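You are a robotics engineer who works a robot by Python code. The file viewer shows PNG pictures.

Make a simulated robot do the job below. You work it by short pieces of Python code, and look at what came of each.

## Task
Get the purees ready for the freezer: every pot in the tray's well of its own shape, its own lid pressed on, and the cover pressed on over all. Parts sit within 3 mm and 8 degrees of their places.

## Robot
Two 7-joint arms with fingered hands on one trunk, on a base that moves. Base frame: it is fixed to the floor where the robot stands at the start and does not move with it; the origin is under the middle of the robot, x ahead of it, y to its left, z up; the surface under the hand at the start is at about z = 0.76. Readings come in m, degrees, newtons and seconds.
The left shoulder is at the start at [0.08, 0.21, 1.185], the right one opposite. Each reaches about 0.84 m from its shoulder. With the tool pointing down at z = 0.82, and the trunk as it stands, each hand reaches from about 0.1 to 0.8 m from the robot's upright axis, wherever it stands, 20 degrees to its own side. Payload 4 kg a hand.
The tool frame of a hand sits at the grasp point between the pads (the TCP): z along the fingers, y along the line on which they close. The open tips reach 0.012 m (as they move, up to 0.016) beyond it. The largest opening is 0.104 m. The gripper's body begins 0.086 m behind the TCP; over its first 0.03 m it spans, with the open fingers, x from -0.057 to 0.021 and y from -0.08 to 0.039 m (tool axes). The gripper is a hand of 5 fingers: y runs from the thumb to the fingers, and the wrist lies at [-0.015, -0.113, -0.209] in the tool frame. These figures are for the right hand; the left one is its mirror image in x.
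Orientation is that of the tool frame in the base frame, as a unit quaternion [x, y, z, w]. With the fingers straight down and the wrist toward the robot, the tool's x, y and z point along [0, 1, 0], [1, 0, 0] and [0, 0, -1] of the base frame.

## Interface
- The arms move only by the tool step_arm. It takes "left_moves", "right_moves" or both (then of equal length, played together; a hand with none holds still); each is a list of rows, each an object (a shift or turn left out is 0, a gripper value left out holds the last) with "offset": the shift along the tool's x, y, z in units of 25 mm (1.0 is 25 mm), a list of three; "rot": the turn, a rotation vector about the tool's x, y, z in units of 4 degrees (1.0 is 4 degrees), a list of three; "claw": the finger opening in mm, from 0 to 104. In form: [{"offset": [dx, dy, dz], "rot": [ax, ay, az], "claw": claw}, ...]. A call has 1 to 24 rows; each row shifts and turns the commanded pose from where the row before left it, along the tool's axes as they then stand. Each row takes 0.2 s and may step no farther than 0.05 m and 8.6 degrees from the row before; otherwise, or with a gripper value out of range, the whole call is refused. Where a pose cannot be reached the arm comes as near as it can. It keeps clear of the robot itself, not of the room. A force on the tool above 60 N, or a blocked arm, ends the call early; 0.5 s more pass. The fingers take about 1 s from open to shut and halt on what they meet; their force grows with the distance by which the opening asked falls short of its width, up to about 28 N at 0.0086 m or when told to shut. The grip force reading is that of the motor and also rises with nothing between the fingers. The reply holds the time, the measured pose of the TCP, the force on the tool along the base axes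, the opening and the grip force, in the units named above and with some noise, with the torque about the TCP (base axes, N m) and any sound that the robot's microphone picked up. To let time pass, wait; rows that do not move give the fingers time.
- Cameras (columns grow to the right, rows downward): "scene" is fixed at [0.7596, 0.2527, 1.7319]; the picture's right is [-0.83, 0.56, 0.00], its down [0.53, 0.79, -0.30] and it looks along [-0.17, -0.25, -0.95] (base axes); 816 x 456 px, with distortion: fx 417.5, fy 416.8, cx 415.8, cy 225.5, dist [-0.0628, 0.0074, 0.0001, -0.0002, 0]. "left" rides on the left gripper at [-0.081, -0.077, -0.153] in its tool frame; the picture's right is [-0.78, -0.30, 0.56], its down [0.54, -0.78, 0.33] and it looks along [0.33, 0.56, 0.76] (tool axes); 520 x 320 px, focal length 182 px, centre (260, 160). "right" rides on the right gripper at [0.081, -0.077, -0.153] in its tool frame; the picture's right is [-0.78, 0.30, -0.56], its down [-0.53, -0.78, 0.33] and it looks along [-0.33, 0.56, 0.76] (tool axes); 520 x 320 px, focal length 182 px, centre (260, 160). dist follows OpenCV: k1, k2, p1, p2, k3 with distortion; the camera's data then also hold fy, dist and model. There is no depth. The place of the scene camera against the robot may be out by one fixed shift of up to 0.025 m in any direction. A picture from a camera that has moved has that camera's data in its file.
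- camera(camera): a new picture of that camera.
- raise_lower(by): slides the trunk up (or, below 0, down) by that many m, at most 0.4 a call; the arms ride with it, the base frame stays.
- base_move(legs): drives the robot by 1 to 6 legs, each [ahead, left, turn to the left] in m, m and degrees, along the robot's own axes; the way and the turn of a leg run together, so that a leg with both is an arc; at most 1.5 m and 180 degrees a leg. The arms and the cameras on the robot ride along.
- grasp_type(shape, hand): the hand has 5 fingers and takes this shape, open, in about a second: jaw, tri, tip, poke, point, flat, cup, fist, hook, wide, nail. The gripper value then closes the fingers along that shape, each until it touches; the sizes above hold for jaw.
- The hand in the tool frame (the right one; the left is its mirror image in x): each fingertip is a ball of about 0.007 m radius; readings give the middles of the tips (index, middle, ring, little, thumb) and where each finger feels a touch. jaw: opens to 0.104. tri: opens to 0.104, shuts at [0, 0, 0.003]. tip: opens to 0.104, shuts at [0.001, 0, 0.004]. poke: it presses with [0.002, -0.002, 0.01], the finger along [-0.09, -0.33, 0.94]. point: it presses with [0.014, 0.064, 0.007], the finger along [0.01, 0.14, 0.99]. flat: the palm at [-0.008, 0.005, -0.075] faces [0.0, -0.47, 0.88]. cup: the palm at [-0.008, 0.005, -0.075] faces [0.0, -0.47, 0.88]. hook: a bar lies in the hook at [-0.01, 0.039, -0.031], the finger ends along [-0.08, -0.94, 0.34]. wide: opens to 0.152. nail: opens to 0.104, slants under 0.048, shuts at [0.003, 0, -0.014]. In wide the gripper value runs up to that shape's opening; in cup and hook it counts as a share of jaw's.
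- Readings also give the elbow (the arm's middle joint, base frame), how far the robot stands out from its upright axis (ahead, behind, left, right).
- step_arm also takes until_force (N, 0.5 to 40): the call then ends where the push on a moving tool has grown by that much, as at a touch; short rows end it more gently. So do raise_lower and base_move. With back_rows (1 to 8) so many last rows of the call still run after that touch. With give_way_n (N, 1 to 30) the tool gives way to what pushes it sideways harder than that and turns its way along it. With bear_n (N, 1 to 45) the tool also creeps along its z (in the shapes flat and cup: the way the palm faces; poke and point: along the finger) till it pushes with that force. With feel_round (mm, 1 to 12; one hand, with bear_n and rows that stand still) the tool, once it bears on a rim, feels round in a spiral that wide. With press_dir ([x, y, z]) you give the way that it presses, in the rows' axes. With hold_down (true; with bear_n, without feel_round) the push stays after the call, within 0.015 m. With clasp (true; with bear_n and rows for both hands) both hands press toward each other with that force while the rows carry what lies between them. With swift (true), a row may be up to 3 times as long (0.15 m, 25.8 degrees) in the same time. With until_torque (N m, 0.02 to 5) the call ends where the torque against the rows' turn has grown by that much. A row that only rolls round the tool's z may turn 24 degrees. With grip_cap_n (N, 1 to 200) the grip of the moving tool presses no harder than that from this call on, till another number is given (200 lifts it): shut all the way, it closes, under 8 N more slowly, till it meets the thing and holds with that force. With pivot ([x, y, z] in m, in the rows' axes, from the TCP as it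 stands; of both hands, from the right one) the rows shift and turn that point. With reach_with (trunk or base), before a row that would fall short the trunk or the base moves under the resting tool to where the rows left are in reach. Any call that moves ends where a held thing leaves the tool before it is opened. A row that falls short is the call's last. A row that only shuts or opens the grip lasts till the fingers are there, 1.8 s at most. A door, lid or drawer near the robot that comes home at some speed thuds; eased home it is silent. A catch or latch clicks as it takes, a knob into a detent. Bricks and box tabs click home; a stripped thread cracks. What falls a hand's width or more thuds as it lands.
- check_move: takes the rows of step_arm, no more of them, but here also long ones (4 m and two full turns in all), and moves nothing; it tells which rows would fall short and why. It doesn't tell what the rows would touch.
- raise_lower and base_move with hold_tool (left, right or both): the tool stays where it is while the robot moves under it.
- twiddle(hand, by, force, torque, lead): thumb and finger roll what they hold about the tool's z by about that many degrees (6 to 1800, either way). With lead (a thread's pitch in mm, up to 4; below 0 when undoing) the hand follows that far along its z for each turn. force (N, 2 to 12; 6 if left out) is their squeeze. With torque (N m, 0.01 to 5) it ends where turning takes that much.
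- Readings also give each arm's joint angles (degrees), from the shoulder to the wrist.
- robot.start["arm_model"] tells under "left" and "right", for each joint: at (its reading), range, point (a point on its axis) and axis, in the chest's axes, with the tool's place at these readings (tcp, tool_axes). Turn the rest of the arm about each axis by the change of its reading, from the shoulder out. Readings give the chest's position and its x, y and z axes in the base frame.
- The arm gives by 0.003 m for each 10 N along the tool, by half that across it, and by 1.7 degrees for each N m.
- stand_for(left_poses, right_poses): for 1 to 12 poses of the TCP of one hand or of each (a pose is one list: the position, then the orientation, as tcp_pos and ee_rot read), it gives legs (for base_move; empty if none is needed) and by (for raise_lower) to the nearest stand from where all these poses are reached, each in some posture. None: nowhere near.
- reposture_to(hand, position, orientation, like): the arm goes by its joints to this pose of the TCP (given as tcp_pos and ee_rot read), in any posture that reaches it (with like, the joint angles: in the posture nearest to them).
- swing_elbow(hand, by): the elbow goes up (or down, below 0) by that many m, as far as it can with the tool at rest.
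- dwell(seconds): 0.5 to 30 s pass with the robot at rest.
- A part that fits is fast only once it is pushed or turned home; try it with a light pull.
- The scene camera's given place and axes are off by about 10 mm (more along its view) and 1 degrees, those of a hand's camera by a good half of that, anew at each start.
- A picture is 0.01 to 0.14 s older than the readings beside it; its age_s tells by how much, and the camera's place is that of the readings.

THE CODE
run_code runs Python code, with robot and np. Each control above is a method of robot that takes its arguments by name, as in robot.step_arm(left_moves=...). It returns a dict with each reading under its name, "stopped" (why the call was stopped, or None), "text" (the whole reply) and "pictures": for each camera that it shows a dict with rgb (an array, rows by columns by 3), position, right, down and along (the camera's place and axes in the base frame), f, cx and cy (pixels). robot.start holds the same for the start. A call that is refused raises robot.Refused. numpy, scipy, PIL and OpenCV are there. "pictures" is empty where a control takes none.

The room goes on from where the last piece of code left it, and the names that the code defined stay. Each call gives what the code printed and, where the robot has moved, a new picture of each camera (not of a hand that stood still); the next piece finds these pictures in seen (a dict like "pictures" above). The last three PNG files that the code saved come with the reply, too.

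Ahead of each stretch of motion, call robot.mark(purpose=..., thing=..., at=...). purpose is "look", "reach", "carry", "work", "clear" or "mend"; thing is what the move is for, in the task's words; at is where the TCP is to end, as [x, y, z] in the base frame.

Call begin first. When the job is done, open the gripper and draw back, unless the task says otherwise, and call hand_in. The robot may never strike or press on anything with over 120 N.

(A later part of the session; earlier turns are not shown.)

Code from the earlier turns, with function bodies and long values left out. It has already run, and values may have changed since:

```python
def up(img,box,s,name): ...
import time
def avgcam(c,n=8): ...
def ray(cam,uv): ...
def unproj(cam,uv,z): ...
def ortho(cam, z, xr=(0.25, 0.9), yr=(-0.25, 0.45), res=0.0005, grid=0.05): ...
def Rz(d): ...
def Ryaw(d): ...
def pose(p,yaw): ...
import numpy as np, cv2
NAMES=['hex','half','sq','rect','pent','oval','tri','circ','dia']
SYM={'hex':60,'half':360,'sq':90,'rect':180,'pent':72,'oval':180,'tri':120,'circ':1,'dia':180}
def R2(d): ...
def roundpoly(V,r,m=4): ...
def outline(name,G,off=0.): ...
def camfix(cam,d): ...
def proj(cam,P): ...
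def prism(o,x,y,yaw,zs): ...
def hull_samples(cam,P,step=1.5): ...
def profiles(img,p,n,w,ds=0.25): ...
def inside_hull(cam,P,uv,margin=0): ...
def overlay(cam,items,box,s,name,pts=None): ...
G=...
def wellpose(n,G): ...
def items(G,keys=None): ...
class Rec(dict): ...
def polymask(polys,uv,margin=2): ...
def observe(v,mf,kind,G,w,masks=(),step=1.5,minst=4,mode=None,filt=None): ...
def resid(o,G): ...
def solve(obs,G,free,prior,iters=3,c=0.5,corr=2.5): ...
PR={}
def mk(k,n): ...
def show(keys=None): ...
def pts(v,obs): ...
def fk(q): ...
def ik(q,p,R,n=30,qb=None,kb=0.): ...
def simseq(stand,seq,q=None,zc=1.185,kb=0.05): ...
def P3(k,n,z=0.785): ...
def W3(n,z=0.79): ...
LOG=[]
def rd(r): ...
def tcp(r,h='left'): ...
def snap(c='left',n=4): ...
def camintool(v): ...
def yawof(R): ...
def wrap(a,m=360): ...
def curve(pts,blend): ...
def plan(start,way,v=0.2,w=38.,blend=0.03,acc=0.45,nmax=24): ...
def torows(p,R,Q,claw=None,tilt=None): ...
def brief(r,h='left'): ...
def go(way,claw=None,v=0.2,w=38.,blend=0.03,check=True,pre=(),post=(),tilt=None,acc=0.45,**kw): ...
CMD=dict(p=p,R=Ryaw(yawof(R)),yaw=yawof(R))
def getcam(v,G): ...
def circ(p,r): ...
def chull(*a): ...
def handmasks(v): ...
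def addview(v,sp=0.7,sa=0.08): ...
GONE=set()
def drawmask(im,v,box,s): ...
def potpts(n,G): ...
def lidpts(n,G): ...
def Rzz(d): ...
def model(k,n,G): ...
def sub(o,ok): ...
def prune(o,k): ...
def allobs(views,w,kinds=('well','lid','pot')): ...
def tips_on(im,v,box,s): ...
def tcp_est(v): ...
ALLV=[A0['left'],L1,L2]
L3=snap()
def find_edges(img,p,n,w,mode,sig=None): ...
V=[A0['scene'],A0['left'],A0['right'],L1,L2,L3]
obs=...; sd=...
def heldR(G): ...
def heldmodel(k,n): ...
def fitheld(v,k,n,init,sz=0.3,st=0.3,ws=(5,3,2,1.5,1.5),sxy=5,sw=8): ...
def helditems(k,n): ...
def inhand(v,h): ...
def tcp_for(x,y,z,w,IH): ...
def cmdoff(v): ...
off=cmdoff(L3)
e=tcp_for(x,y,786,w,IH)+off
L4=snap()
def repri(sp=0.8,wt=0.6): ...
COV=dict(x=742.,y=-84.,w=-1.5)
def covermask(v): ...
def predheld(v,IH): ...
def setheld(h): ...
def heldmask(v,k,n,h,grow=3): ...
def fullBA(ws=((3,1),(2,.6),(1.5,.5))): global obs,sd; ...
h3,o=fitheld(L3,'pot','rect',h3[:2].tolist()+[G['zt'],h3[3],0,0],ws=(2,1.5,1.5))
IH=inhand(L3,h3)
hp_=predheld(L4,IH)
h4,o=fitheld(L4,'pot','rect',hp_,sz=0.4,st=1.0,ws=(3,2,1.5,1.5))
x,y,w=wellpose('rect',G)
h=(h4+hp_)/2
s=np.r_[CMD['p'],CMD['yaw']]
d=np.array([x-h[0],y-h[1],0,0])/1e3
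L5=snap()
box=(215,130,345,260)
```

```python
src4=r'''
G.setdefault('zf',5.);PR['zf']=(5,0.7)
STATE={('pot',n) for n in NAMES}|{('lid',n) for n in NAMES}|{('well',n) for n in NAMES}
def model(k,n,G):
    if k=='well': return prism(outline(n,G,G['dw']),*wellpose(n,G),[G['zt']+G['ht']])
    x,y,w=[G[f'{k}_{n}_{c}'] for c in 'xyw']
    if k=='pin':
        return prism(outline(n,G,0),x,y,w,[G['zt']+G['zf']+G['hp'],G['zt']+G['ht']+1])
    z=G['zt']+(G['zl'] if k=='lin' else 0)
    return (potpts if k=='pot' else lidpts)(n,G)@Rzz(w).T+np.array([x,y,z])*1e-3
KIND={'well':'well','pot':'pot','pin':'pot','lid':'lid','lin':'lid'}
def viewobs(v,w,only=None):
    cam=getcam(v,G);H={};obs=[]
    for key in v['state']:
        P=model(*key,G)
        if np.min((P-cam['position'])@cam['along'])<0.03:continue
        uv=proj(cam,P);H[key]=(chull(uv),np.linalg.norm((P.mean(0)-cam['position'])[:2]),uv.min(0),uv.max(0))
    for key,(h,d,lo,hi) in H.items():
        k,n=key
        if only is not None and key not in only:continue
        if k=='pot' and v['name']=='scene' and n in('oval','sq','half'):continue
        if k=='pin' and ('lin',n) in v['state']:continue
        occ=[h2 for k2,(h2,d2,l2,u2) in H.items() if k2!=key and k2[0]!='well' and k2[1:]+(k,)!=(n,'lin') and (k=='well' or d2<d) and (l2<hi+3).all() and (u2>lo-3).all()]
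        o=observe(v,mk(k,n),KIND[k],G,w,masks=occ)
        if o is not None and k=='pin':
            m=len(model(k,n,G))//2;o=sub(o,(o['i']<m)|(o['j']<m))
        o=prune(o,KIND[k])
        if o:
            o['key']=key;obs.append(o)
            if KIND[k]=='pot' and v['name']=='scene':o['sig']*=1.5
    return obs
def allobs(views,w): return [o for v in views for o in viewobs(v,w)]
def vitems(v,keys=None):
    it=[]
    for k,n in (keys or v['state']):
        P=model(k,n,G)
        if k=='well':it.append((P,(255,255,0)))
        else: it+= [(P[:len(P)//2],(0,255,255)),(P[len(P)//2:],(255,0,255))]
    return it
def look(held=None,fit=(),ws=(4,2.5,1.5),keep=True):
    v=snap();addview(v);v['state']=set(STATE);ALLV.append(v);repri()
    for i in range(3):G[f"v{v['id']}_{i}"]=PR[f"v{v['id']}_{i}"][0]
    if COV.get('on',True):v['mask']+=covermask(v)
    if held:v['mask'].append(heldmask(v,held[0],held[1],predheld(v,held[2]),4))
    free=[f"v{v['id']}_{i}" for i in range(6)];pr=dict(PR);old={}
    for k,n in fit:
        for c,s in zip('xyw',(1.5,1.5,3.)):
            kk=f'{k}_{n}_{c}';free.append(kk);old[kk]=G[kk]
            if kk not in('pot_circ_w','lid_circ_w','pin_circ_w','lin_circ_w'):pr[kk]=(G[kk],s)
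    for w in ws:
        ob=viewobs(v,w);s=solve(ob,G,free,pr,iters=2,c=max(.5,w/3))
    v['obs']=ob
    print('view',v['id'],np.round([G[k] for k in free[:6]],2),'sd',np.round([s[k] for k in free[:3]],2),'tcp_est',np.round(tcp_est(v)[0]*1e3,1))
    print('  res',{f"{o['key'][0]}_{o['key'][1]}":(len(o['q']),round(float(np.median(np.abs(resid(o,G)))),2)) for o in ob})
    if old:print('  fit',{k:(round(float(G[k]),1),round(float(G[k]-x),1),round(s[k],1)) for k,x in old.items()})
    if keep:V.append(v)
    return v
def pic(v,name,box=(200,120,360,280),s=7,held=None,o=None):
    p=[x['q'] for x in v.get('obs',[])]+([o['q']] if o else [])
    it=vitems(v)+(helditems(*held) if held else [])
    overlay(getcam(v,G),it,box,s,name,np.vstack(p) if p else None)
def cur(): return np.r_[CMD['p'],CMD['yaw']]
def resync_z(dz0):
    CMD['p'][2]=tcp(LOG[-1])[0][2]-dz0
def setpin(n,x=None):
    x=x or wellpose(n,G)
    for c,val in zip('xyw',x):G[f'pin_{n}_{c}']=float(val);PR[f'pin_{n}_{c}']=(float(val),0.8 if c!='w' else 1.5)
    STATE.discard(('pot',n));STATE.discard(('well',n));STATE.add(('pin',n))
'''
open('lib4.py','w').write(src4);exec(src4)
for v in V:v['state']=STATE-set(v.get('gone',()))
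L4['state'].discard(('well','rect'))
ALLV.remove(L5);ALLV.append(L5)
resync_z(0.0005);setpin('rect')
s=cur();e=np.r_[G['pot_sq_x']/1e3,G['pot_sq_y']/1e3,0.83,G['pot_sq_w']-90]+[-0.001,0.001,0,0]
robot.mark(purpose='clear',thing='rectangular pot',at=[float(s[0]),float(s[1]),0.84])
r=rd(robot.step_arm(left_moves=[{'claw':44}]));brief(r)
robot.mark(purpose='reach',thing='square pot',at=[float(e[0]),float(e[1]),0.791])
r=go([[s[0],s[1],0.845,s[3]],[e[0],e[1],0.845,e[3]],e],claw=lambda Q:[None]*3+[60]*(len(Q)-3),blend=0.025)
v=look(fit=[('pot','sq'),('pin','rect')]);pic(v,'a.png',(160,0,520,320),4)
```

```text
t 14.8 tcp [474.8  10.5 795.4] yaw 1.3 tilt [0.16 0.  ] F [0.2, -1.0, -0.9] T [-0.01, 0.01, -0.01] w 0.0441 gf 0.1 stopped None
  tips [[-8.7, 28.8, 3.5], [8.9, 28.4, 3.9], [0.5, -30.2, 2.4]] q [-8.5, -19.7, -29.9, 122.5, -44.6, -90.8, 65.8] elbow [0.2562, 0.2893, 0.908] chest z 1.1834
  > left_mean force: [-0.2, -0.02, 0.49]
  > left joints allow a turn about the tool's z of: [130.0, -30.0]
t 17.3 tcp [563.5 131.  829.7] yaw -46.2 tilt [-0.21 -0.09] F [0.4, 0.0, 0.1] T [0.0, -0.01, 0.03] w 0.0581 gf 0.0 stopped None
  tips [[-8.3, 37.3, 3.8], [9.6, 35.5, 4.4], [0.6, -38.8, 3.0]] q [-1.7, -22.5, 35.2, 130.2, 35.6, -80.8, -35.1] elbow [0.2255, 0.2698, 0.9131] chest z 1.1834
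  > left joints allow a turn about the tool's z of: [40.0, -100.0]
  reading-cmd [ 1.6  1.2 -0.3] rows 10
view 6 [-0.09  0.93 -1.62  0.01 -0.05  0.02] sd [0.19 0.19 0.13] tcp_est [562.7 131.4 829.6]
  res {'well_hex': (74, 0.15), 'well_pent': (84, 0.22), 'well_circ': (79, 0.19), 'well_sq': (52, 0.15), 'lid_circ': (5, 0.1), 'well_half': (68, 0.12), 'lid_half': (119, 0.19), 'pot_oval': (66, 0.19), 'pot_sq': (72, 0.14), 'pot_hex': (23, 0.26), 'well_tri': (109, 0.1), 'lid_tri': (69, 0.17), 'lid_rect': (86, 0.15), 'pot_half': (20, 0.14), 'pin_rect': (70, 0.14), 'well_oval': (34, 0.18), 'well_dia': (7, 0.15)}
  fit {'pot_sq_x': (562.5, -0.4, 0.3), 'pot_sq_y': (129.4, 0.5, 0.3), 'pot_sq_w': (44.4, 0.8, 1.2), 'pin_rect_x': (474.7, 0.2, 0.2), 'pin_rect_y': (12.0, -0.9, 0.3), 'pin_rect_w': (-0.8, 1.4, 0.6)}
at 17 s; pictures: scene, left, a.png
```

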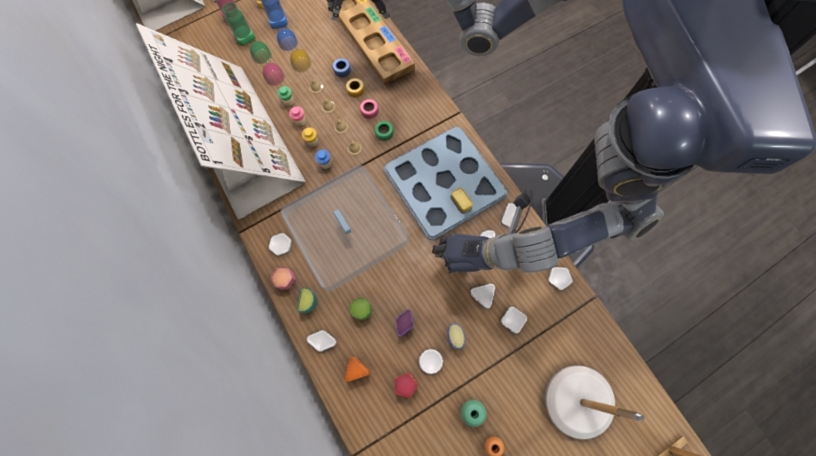

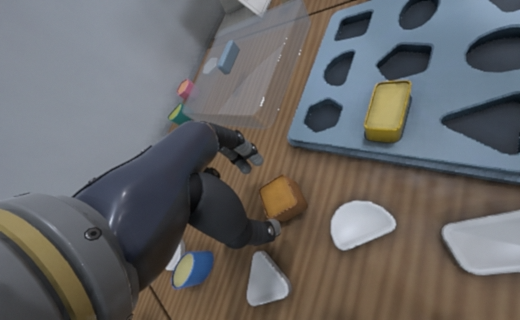

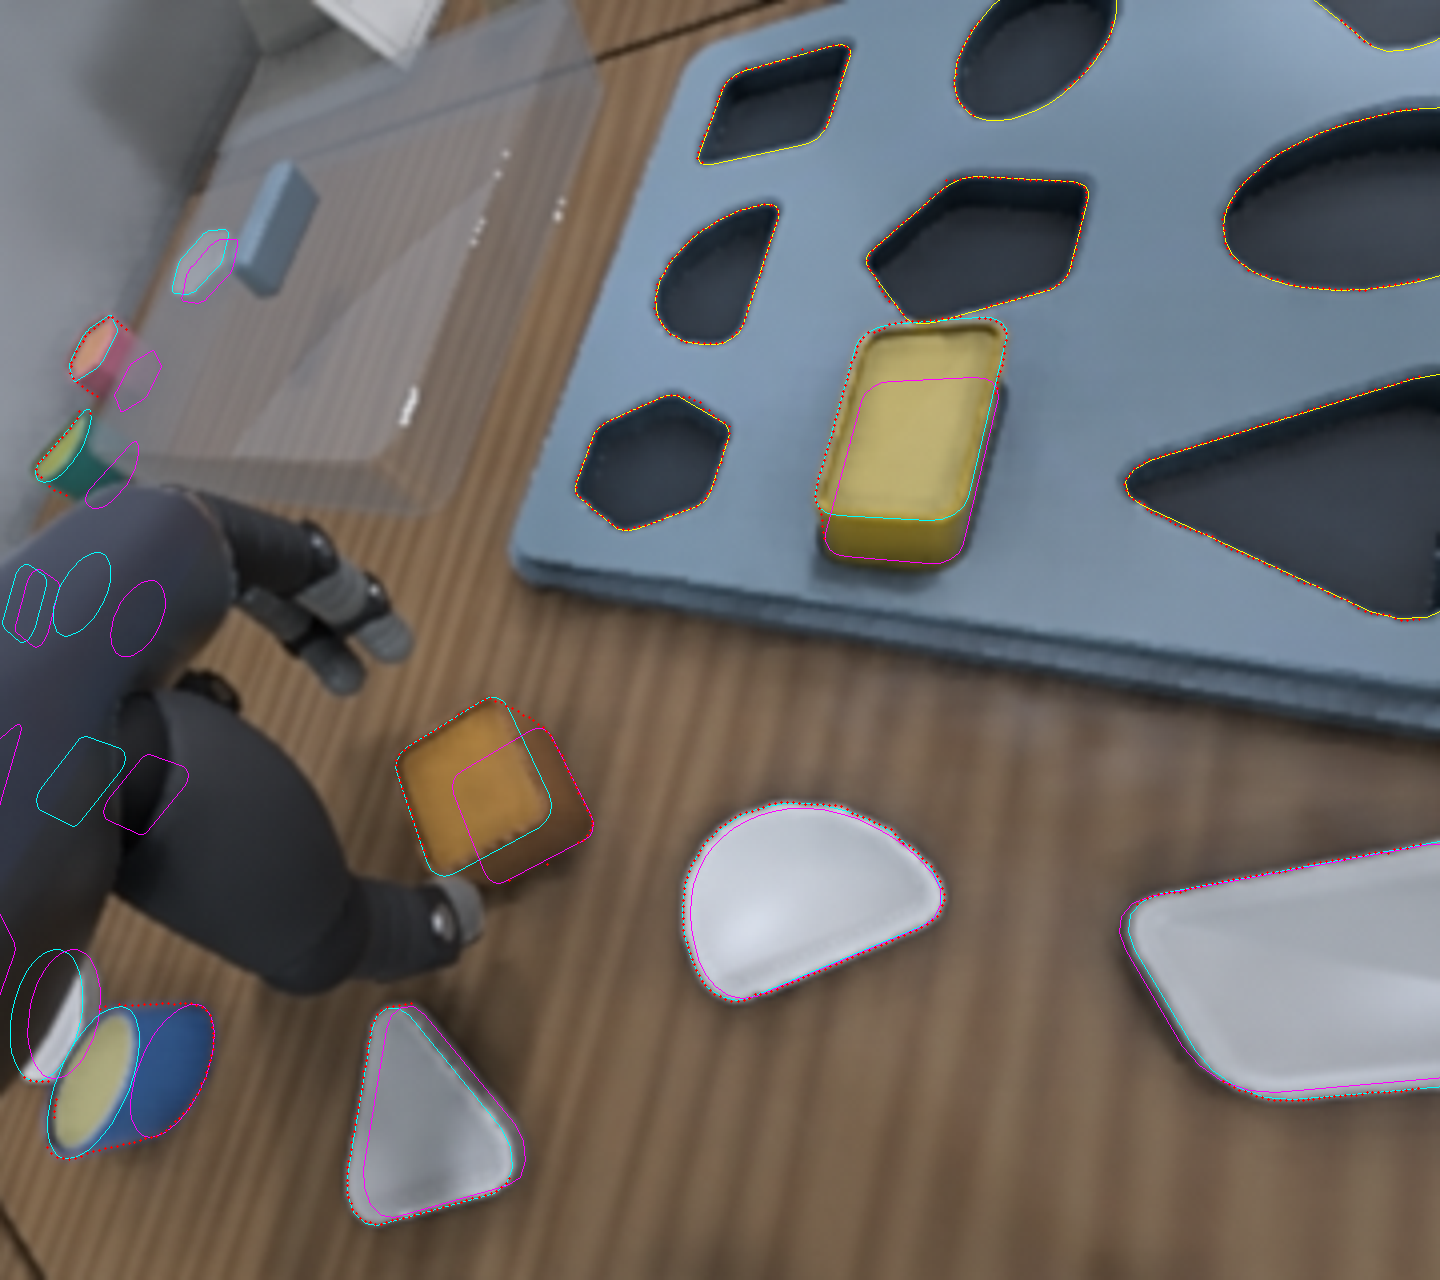

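```python
src5=r'''
def grasp(v,k,n,yaw,z,loc=(0,-0.0015),cap=8,vel=0.08,**kw):
    """go down from the hover of view v; yaw: hand's yaw; loc: where the thing's origin is to lie in the tool frame"""
    tgt=np.array([G[f'{k}_{n}_x']/1e3,G[f'{k}_{n}_y']/1e3,z])-Ryaw(yaw)@np.array([loc[0],loc[1],0])
    o=cmdoff(v);e=np.r_[tgt,yaw]+o;print('corr',np.round((e-cur())*[1e3,1e3,1e3,1],1))
    r=go([e+[0,0,0.6*(cur()[2]-e[2]),0],e],v=vel,post=[{'claw':0}],grip_cap_n=cap,blend=0.01,**kw)
    STATE.discard((k,n));init=[G[f'{k}_{n}_x'],G[f'{k}_{n}_y'],G['zt'],G[f'{k}_{n}_w'],0,0]
    IH0=dict(p=np.array([loc[0],loc[1]-0.0008,z-G['zt']/1e3]),w=wrap(init[3]-yaw))
    u=look(held=(k,n,IH0),keep=False);p0=predheld(u,IH0);p0[2]=G['zt']
    h,ob=fitheld(u,k,n,p0,sw=0.1 if n=='circ' else 6);IH=inhand(u,h);IH['w']=wrap(IH['w']);print('inhand',np.round(IH['p']*1e3,1),round(IH['w'],1))
    return u,h,ob,IH
def carry(u,IH,k,n,target,zb,yawh,zc=0.85,via=(),vel=0.16,**kw):
    """target: x,y,w of the thing; zb: height of its bottom at the hover (mm); yawh: about the hand's yaw there"""
    x,y,w=target;w=w+SYM[n]*np.round((yawh+IH['w']-w)/SYM[n]) if n!='circ' else yawh+IH['w']
    e=tcp_for(x,y,zb,w,IH)+np.r_[cmdoff(u)[:3]*[.5,.5,1],cmdoff(u)[3]];s=cur();print('to',np.round(e,4))
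    robot.mark(purpose='carry',thing=THING[n]+(' pot' if k=='pot' else ' lid'),at=[float(e[0]),float(e[1]),float(e[2]-(0.022 if k=='pot' else 0.014))])
    r=go([[s[0],s[1],zc,s[3]]]+list(via)+[[e[0],e[1],zc,e[3]],e],v=vel,blend=0.025,**kw)
    return hover(IH,k,n)
def hover(IH,k,n,fit=()):
    v=look(held=(k,n,IH),fit=fit);hp=predheld(v,IH);print('pred',np.round(hp,1))
    h,o=fitheld(v,k,n,hp,sz=0.4,st=1.0,ws=(3,2,1.5,1.5),sw=0.1 if n=='circ' else 4)
    return v,hp,h,o
def insert(n,h,target,dz=0.029,f=4,first=0.007):
    x,y,w=target;s=cur();d=np.array([x-h[0],y-h[1],0,0])/1e3;d[3]=0 if n=='circ' else wrap(w-h[3],SYM[n]);print('corr',np.round(d*[1e3,1e3,1,1],2))
    z0=tcp(LOG[-1])[0][2];dz0=z0-s[2]
    r=go([s+d+[0,0,-first,0],s+d+[0,0,-dz,0]],v=0.025,blend=0.003,acc=0.2,until_force=f)
    if r['stopped']:resync_z(dz0)
    zb=h[2]-(z0-tcp(r)[0][2])*1e3;print('BOTTOM z %.1f above table %.1f'%(zb,zb-G['zt']))
    return zb-G['zt']
def release_and_go(thing,wopen,nxt,e,wnext,zc=0.845,via=(),zend=0.791,vel=0.2,**kw):
    s=cur();robot.mark(purpose='clear',thing=thing,at=[float(s[0]),float(s[1]),zc])
    r=rd(robot.step_arm(left_moves=[{'claw':wopen}]));brief(r)
    robot.mark(purpose='reach',thing=nxt,at=[float(e[0]),float(e[1]),zend])
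    return go([[s[0],s[1],zc,s[3]]]+list(via)+[[e[0],e[1],zc,e[3]],e],claw=lambda Q:[None if (q[2]<s[2]+0.025 and i<len(Q)/2) else wnext for i,q in enumerate(Q)],blend=0.025,v=vel,**kw)
THING={'hex':'hexagonal','half':'half-round','sq':'square','rect':'rectangular','pent':'pentagonal','oval':'oval','tri':'triangular','circ':'round','dia':'diamond'}
def hov(k,n,yaw,z=0.83,loc=(0,-0.0015)):
    return np.r_[np.array([G[f'{k}_{n}_x']/1e3,G[f'{k}_{n}_y']/1e3,z])-Ryaw(yaw)@np.array([loc[0],loc[1],0]),yaw]+[-0.001,0,0,0]
'''
open('lib5.py','w').write(src5);exec(src5)
u,h,ob,IH=grasp(v,'pot','sq',G['pot_sq_w']-90,0.790)
pic(u,'a.png',held=('pot','sq'),o=ob)
assert sum(t is not None for t in LOG[-1]['left_touch'])>=3
v,hp_,h,o=carry(u,IH,'pot','sq',wellpose('sq',G),786,-92,zc=0.86)
print('well',np.round(wellpose('sq',G),1));pic(v,'b.png',held=('pot','sq'),o=o)
```

```text
corr [  0.9  -3.1 -39.6   0.5]
t 20.4 tcp [563.7 126.1 791.6] yaw -45.6 tilt [0. 0.] F [-0.7, -0.7, -0.3] T [0.03, 0.0, 0.03] w 0.037 gf 8.2 stopped None
  tips [[-9.5, 24.7, 3.7], [8.7, 26.6, 3.8], [-0.2, -26.7, 3.4]] q [-1.5, -26.5, 30.3, 124.6, 34.3, -70.3, -35.7] elbow [0.2113, 0.2818, 0.9241] chest z 1.1834
  > left_touch: [[-0.0086, 0.0199, 0.0039], [0.0086, 0.0195, 0.0035], -, -, [-0.0006, -0.0218, 0.0033]]
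  > left joints allow a turn about the tool's z of: [50.0, -110.0]
  reading-cmd [ 0.9 -0.6  1.2] rows 6
view 7 [ 0.58  1.4  -0.45  0.07 -0.01  0.05] sd [0.15 0.16 0.1 ] tcp_est [563.2 127.7 790.3]
  res {'well_hex': (83, 0.14), 'well_pent': (84, 0.23), 'well_circ': (25, 0.26), 'well_sq': (10, 0.08), 'lid_dia': (10, 0.07), 'well_half': (71, 0.19), 'lid_half': (142, 0.25), 'pot_oval': (57, 0.12), 'pot_circ': (7, 0.31), 'pot_hex': (22, 0.21), 'well_tri': (95, 0.14), 'lid_tri': (54, 0.11), 'lid_rect': (59, 0.14), 'pot_half': (32, 0.15), 'pin_rect': (88, 0.26)}
held [564.  128.1 759.   44.1  -0.    0. ] sd [0.31 0.22 0.29 1.05 0.3  0.29] n 93 medres 0.15
inhand [ 0.9  0.2 31.3] 89.7
to [  0.5402  -0.1345   0.8174 -92.1194]
t 23.5 tcp [ 541.2 -135.6  816.8] yaw -92.2 tilt [ 0.23 -0.12] F [-1.4, 0.1, -0.2] T [0.01, -0.02, 0.0] w 0.0371 gf 8.0 stopped None
  tips [[-9.5, 24.7, 3.7], [9.0, 25.7, 3.9], [0.0, -27.3, 2.6]] q [-22.8, 13.7, 14.9, 100.4, 23.6, -88.2, -44.8] elbow [0.3598, 0.1532, 0.8897] chest z 1.1852
  > left_touch: [[-0.0088, 0.0202, 0.0043], [0.0089, 0.0194, 0.0041], -, -, [0.0002, -0.0225, 0.003]]
  > left joints allow a turn about the tool's z of: [170.0, -230.0]
  reading-cmd [ 1.  -1.1 -0.6] rows 14
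view 8 [-0.13  2.7  -1.5  -0.    0.03  0.02] sd [0.23 0.24 0.18] tcp_est [ 541.1 -134.2  816.4]
  res {'well_pent': (134, 0.08), 'well_circ': (134, 0.21), 'well_half': (112, 0.16), 'pin_rect': (15, 0.38), 'well_oval': (90, 0.24), 'well_dia': (116, 0.14)}
pred [ 541.9 -134.3  785.1   -2.4    0.     0. ]
held [ 5.413e+02 -1.336e+02  7.852e+02 -3.200e+00  1.000e-01  6.000e-01] sd [0.34 0.36 0.39 1.14 0.86 0.83] n 102 medres 0.24
well [ 541.3 -134.2   -2.2]
at 24 s; pictures: scene, left, a.png, b.png
```

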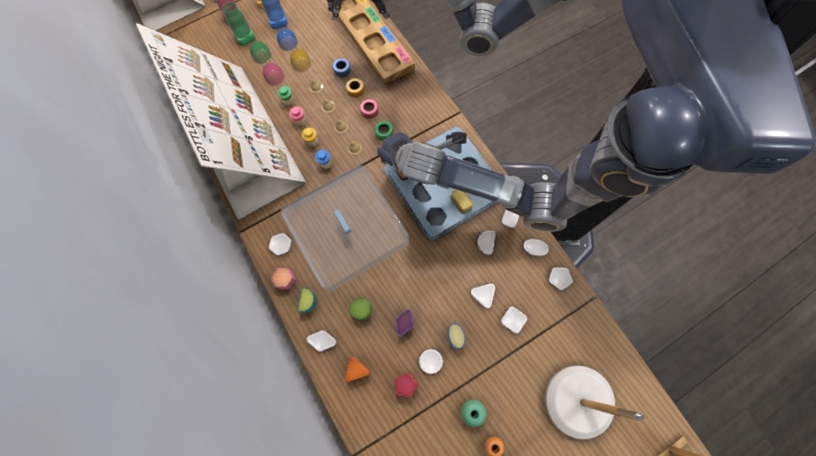

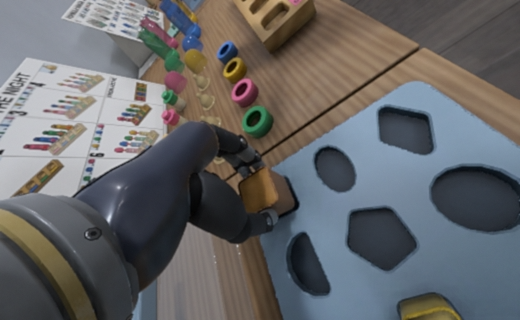

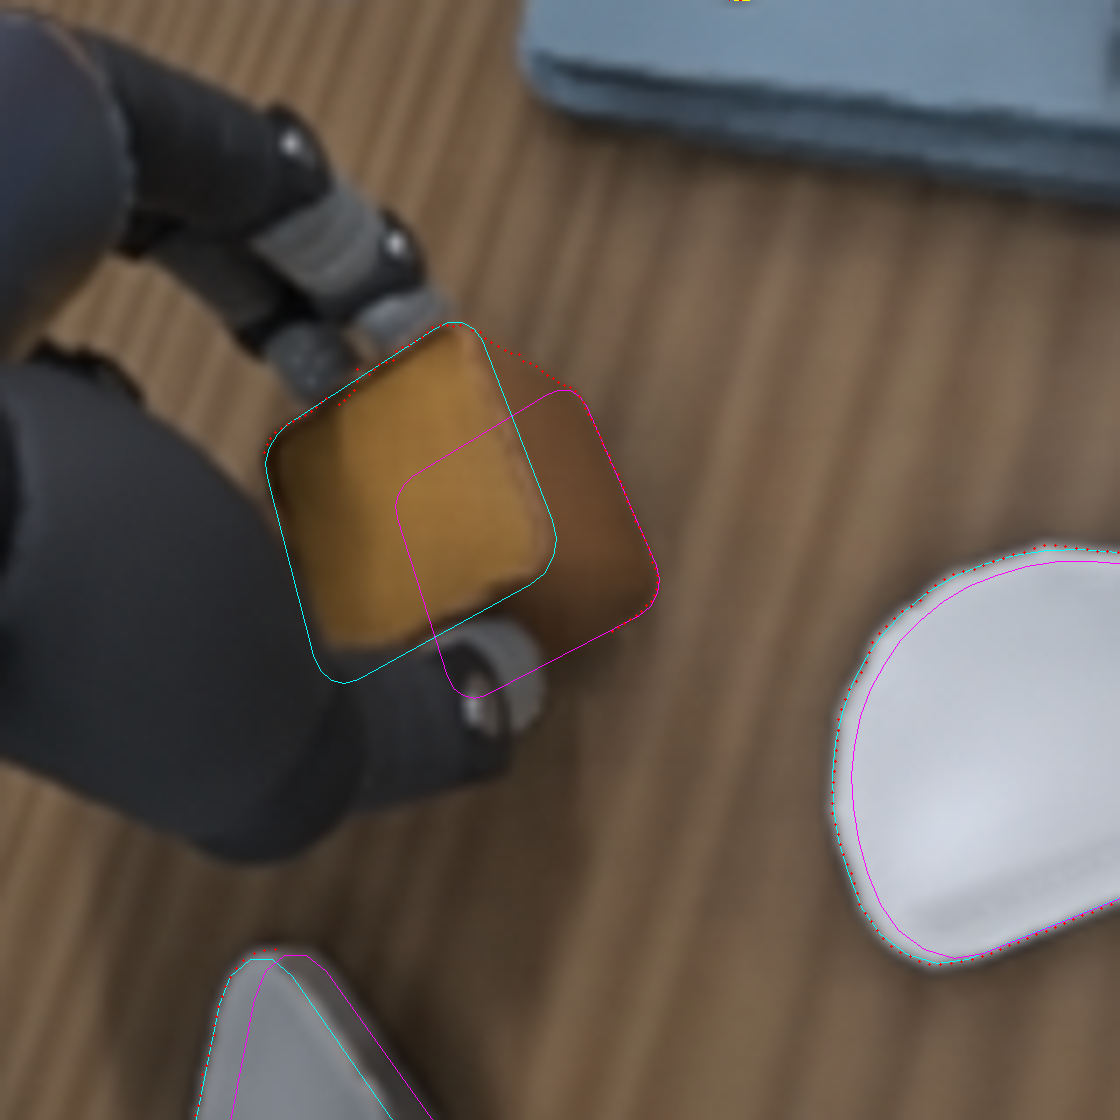

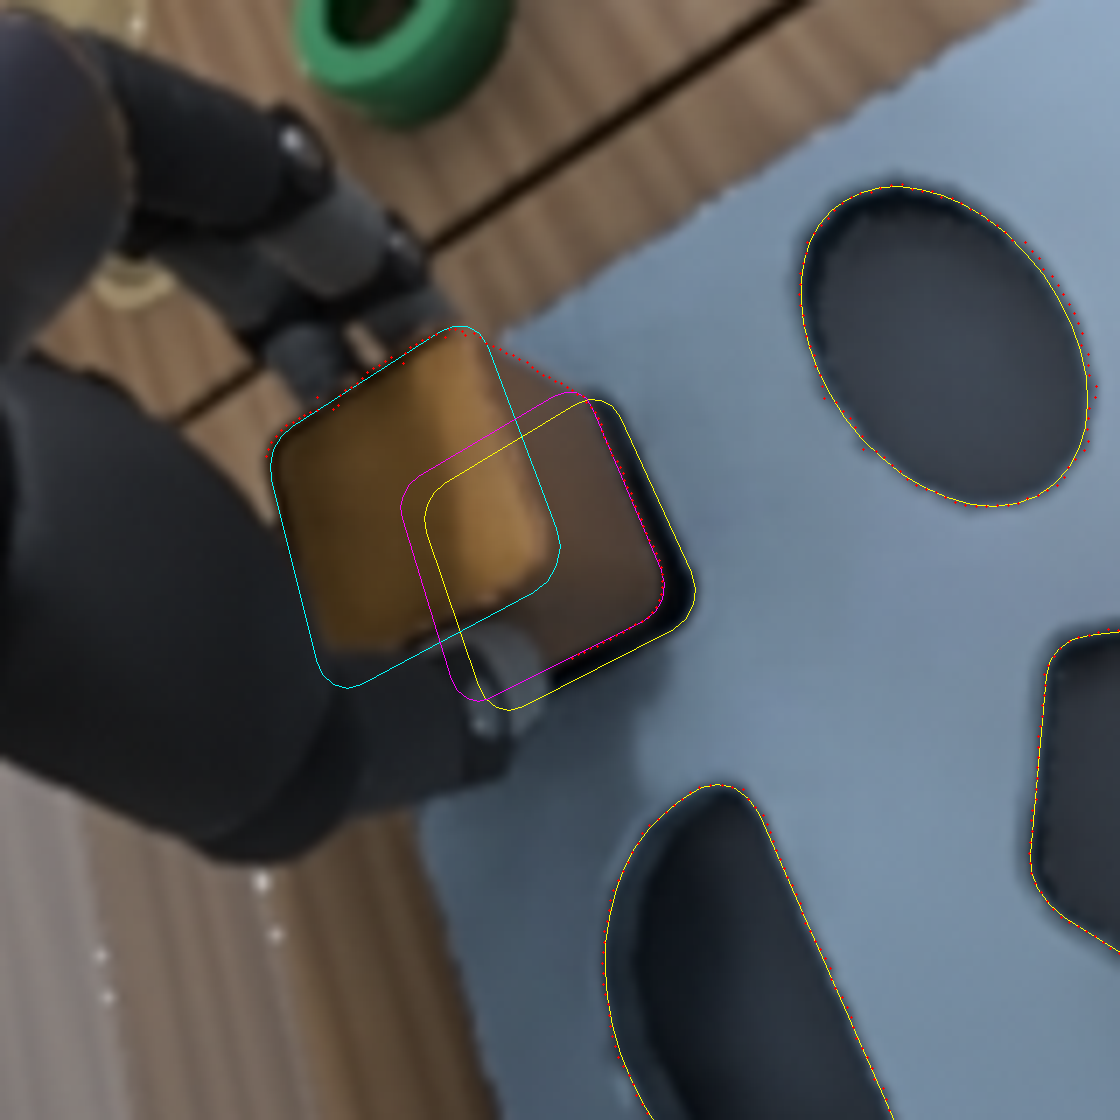

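```python
t0=time.time();fullBA(((1.5,.5),(1.5,.5)));print(time.time()-t0)
show(['tx','ty','tyaw','pitch','zt','ht','hp','zf','hl','dw','dl']+[f'left{i}' for i in range(6)])
def rehover(u,v,k,n,hu):
    """refit the held thing in the grasp view u and the hover view v"""
    ob=viewobs(u,1.5);solve(ob,G,[f"v{u['id']}_{i}" for i in range(6)],PR)
    h1,_=fitheld(u,k,n,[hu[0],hu[1],G['zt'],hu[3],0,0],ws=(3,2,1.5),sw=0.1 if n=='circ' else 4);IH=inhand(u,h1);IH['w']=wrap(IH['w'])
    hp=predheld(v,IH);h,o=fitheld(v,k,n,hp,sz=0.4,st=1.0,ws=(3,2,1.5,1.5),sw=0.1 if n=='circ' else 4)
    print('pred',np.round(hp,1),'inhand',np.round(IH['p']*1e3,1));return IH,hp,h
IH,hp_,h=rehover(u,v,'pot','sq',[564,128.1,759,44.1])
print(np.round(wellpose('sq',G),1))
zb=insert('sq',(h+hp_)/2,wellpose('sq',G))
assert zb<7.5
setpin('sq')
r=release_and_go('square pot',54,'oval pot',hov('pot','oval',G['pot_oval_w']),54,zc=0.85)
v=look(fit=[('pot','oval')]);pic(v,'a.png',(160,0,520,320),4)
```

```text
5.906527757644653
tx=471.1±0.5, ty=-59.4±0.6, tyaw=-2.14±0.17, pitch=72.2±0.2, zt=759.0±2.3, ht=15.4±0.5, hp=35.3±0.4, zf=5.2±0.6, hl=8.5±0.5, dw=0.47±0.15, dl=2.76±0.17, left0=-1.55±1.40, left1=2.77±0.96, left2=-0.67±1.80, left3=-0.21±0.10, left4=0.40±0.08, left5=-0.28±0.14
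held [563.2 127.9 759.   44.2  -0.    0. ] sd [0.31 0.22 0.29 1.05 0.3  0.29] n 91 medres 0.14
held [ 5.405e+02 -1.337e+02  7.850e+02 -3.100e+00  2.000e-01  6.000e-01] sd [0.34 0.36 0.39 1.15 0.87 0.83] n 101 medres 0.24
pred [ 541.  -134.7  784.9   -2.3    0.     0. ] inhand [ 0.3 -0.5 31.3]
[ 540.6 -134.3   -2.1]
corr [-0.2  -0.07  0.    0.59]
t 25.4 tcp [ 542.  -135.5  795.5] yaw -91.6 tilt [ 0.11 -0.12] F [-0.9, -0.1, 0.3] T [-0.04, -0.01, 0.01] w 0.0373 gf 8.0 stopped stopped in row 7 (left hand): the force on the tool changed by as much as was asked; the commanded pose now lies on the row's line, as far along as the tool got
  tips [[-9.5, 24.7, 3.7], [9.0, 25.7, 3.9], [-1.4, -28.1, 2.9]] q [-22.8, 11.5, 14.8, 98.4, 24.1, -84.0, -45.8] elbow [0.3555, 0.1639, 0.8887] chest z 1.1851
  > left_touch: [[-0.0094, 0.0201, 0.0042], [0.0093, 0.02, 0.0033], -, -, [-0.0009, -0.0219, 0.0031]]
  > left joints allow a turn about the tool's z of: [170.0, -230.0]
  > stopped in row 7 (left hand): the force on the tool changed by as much as was asked; the commanded pose now lies on the row's line, as far along as the tool got
  reading-cmd [ 2.  -1.   7.1] rows 7
BOTTOM z 763.6 above table 4.6
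t 26.9 tcp [ 541.2 -134.9  795.5] yaw -91.6 tilt [ 0.23 -0.12] F [-0.4, 0.6, 0.4] T [-0.01, 0.04, 0.0] w 0.0537 gf 0.1 stopped None
  tips [[-8.3, 34.1, 3.8], [9.6, 34.4, 3.3], [-0.7, -35.8, 2.3]] q [-22.8, 11.7, 14.7, 98.2, 24.0, -83.9, -45.8] elbow [0.3555, 0.1639, 0.8887] chest z 1.1852
  > left_mean force: [-0.38, -0.22, 0.3]
  > left joints allow a turn about the tool's z of: [170.0, -230.0]
t 30.4 tcp [668.8 268.4 830.4] yaw -17.0 tilt [0. 0.] F [0.1, -0.4, -0.7] T [0.0, 0.01, 0.01] w 0.0537 gf 0.0 stopped None
  tips [[-8.3, 34.1, 3.8], [9.6, 34.4, 3.3], [-0.7, -35.8, 2.3]] q [16.0, 5.2, 48.4, 113.8, 22.3, -90.4, -41.5] elbow [0.3431, 0.1831, 0.8865] chest z 1.1836
  > left joints allow a turn about the tool's z of: [40.0, -240.0]
  reading-cmd [-0.5 -0.7  0.4] rows 15
view 9 [-0.57  0.13  0.35  0.   -0.01  0.05] sd [0.31 0.31 0.18] tcp_est [669.7 270.2 829.2]
  res {'lid_circ': (10, 0.15), 'lid_sq': (9, 0.23), 'lid_dia': (30, 0.11), 'pot_tri': (65, 0.17), 'pot_oval': (69, 0.5), 'pot_circ': (78, 0.17), 'pot_dia': (81, 0.66), 'lid_tri': (163, 0.07), 'pot_half': (30, 0.99)}
  fit {'pot_oval_x': (669.4, 0.6, 0.4), 'pot_oval_y': (269.0, -0.6, 0.4), 'pot_oval_w': (-20.2, -3.1, 1.9)}
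at 30 s; pictures: scene, left, a.png
```

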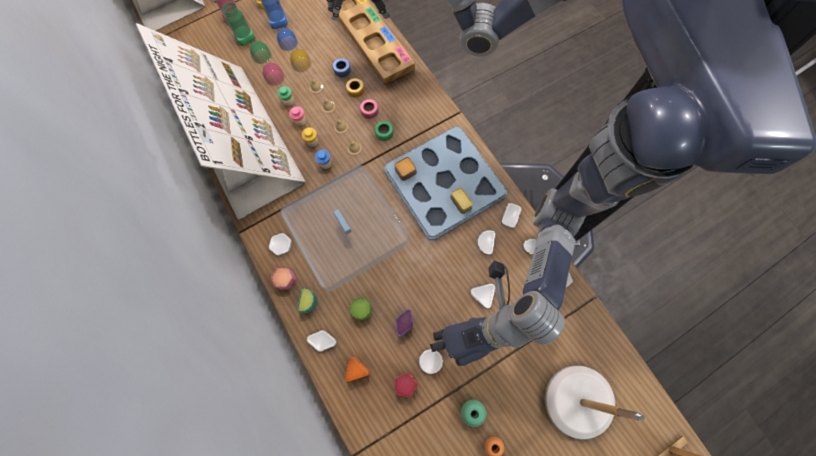

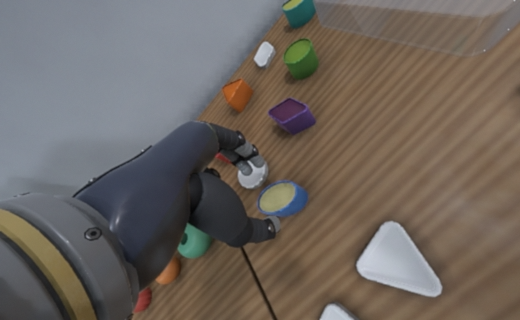

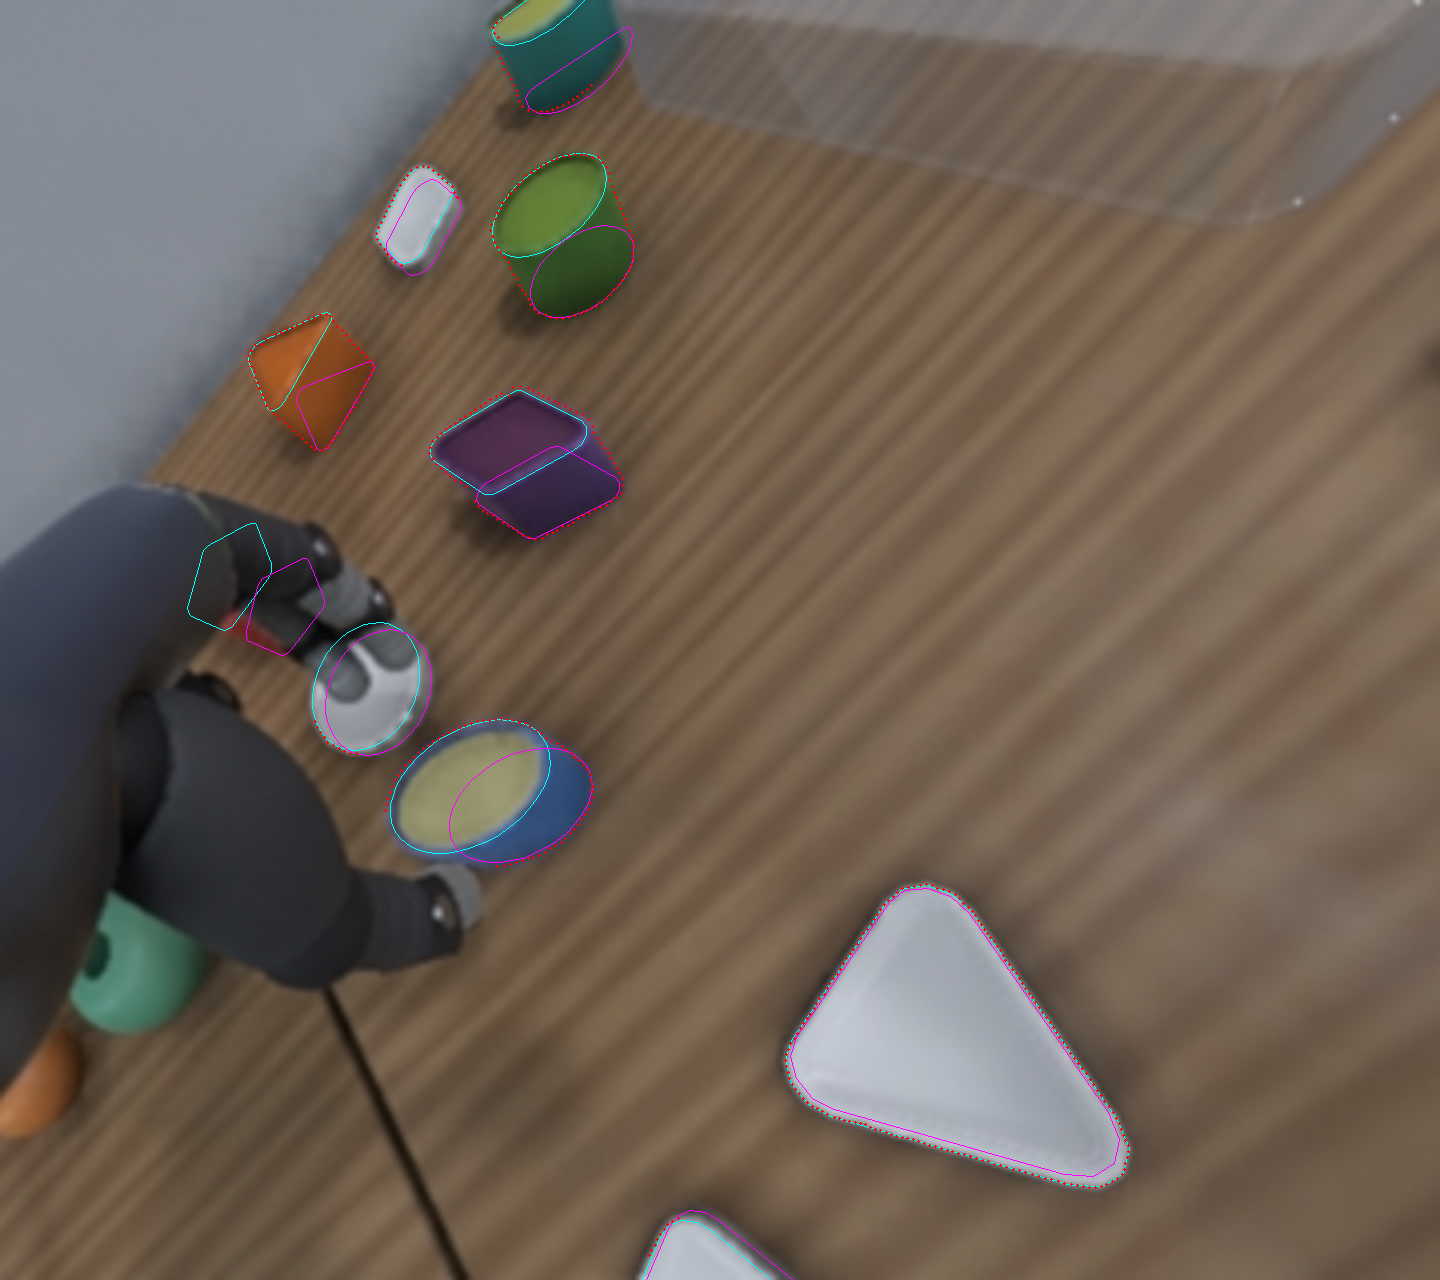

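```python
def pick_carry(v,n,yaw,yawh,loc=(0,-0.0015),zc=0.85,via=(),ntouch=3,**kw):
    global u,hu,IH,hp_,h,o
    u,hu,ob,IH=grasp(v,'pot',n,yaw,0.790,loc=loc)
    pic(u,'a.png',held=('pot',n),o=ob)
    assert sum(t is not None for t in LOG[-1]['left_touch'])>=ntouch
    v,hp_,h,o=carry(u,IH,'pot',n,wellpose(n,G),786,yawh,zc=zc,via=via,**kw)
    print('well',np.round(wellpose(n,G),1));pic(v,'b.png',held=('pot',n),o=o);return v
v=pick_carry(v,'oval',-21.5,-2)
```

```text
corr [  1.1  -1.8 -39.2  -4.5]
t 33.2 tcp [670.7 268.2 791.4] yaw -21.3 tilt [ 0.32 -0.06] F [0.0, 0.8, -0.7] T [0.0, -0.01, 0.01] w 0.0297 gf 7.9 stopped None
  tips [[-7.6, 20.2, 4.4], [8.1, 20.2, 3.7], [0.3, -24.1, 3.0]] q [15.7, 1.9, 47.8, 107.7, 26.1, -84.1, -47.0] elbow [0.3248, 0.1867, 0.8857] chest z 1.1835
  > left_touch: [[-0.0089, 0.0146, 0.004], [0.0081, 0.0155, 0.0044], -, -, [0.0009, -0.0196, 0.0027]]
  > left joints allow a turn about the tool's z of: [50.0, -240.0]
  reading-cmd [0.4 0.9 0.6] rows 6
view 10 [-0.43  0.46  0.95 -0.07  0.03  0.02] sd [0.26 0.24 0.14] tcp_est [671.3 268.3 790. ]
  res {'lid_dia': (27, 0.13), 'pot_tri': (71, 0.17), 'pot_circ': (85, 0.2), 'pot_dia': (91, 0.73), 'lid_tri': (203, 0.08), 'pot_half': (23, 1.05)}
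held [ 6.712e+02  2.683e+02  7.591e+02 -2.450e+01  0.000e+00  1.000e-01] sd [0.32 0.28 0.3  1.64 0.29 0.29] n 93 medres 0.22
inhand [-0.1  0.1 31. ] -3.2
to [ 0.4678 -0.1318  0.8177  0.7065]
t 37.5 tcp [ 468.8 -133.9  816.5] yaw 0.4 tilt [-0.08  0.08] F [0.0, -1.8, 0.3] T [-0.05, -0.02, -0.04] w 0.0261 gf 8.0 stopped None
  tips [[-8.9, 18.8, 4.8], [8.5, 19.4, 3.8], [1.1, -24.3, 3.8]] q [-36.9, 14.5, -17.5, 99.5, -34.9, -109.1, 76.4] elbow [0.3578, 0.1471, 0.8909] chest z 1.1846
  > left_touch: [[-0.0078, 0.0138, 0.0054], [0.0079, 0.0143, 0.0046], -, -, [-0.0001, -0.0189, 0.0031]]
  > left joints allow a turn about the tool's z of: [280.0, -10.0]
  reading-cmd [ 1.  -2.1 -1.2] rows 19
view 11 [ 1.85  0.14 -0.17 -0.01 -0.01 -0.  ] sd [0.27 0.29 0.29] tcp_est [ 468.6 -134.3  816.5]
  res {'well_circ': (87, 0.22), 'pin_sq': (17, 0.47), 'lid_dia': (13, 0.05), 'pot_tri': (36, 0.23), 'pot_circ': (29, 0.23), 'pot_dia': (7, 0.66), 'pot_hex': (20, 0.23), 'well_tri': (44, 0.26), 'pot_pent': (18, 0.22), 'lid_rect': (14, 0.23), 'pot_half': (11, 0.32), 'pin_rect': (8, 0.1), 'well_dia': (104, 0.11)}
pred [ 468.7 -134.4  785.6   -2.7    0.     0. ]
held [ 4.679e+02 -1.346e+02  7.857e+02 -3.800e+00  2.000e-01  1.100e+00] sd [0.42 0.4  0.4  2.11 0.89 0.86] n 82 medres 0.41
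well [ 468.4 -131.4   -2.1]
at 37 s; pictures: scene, left, a.png, b.png
```

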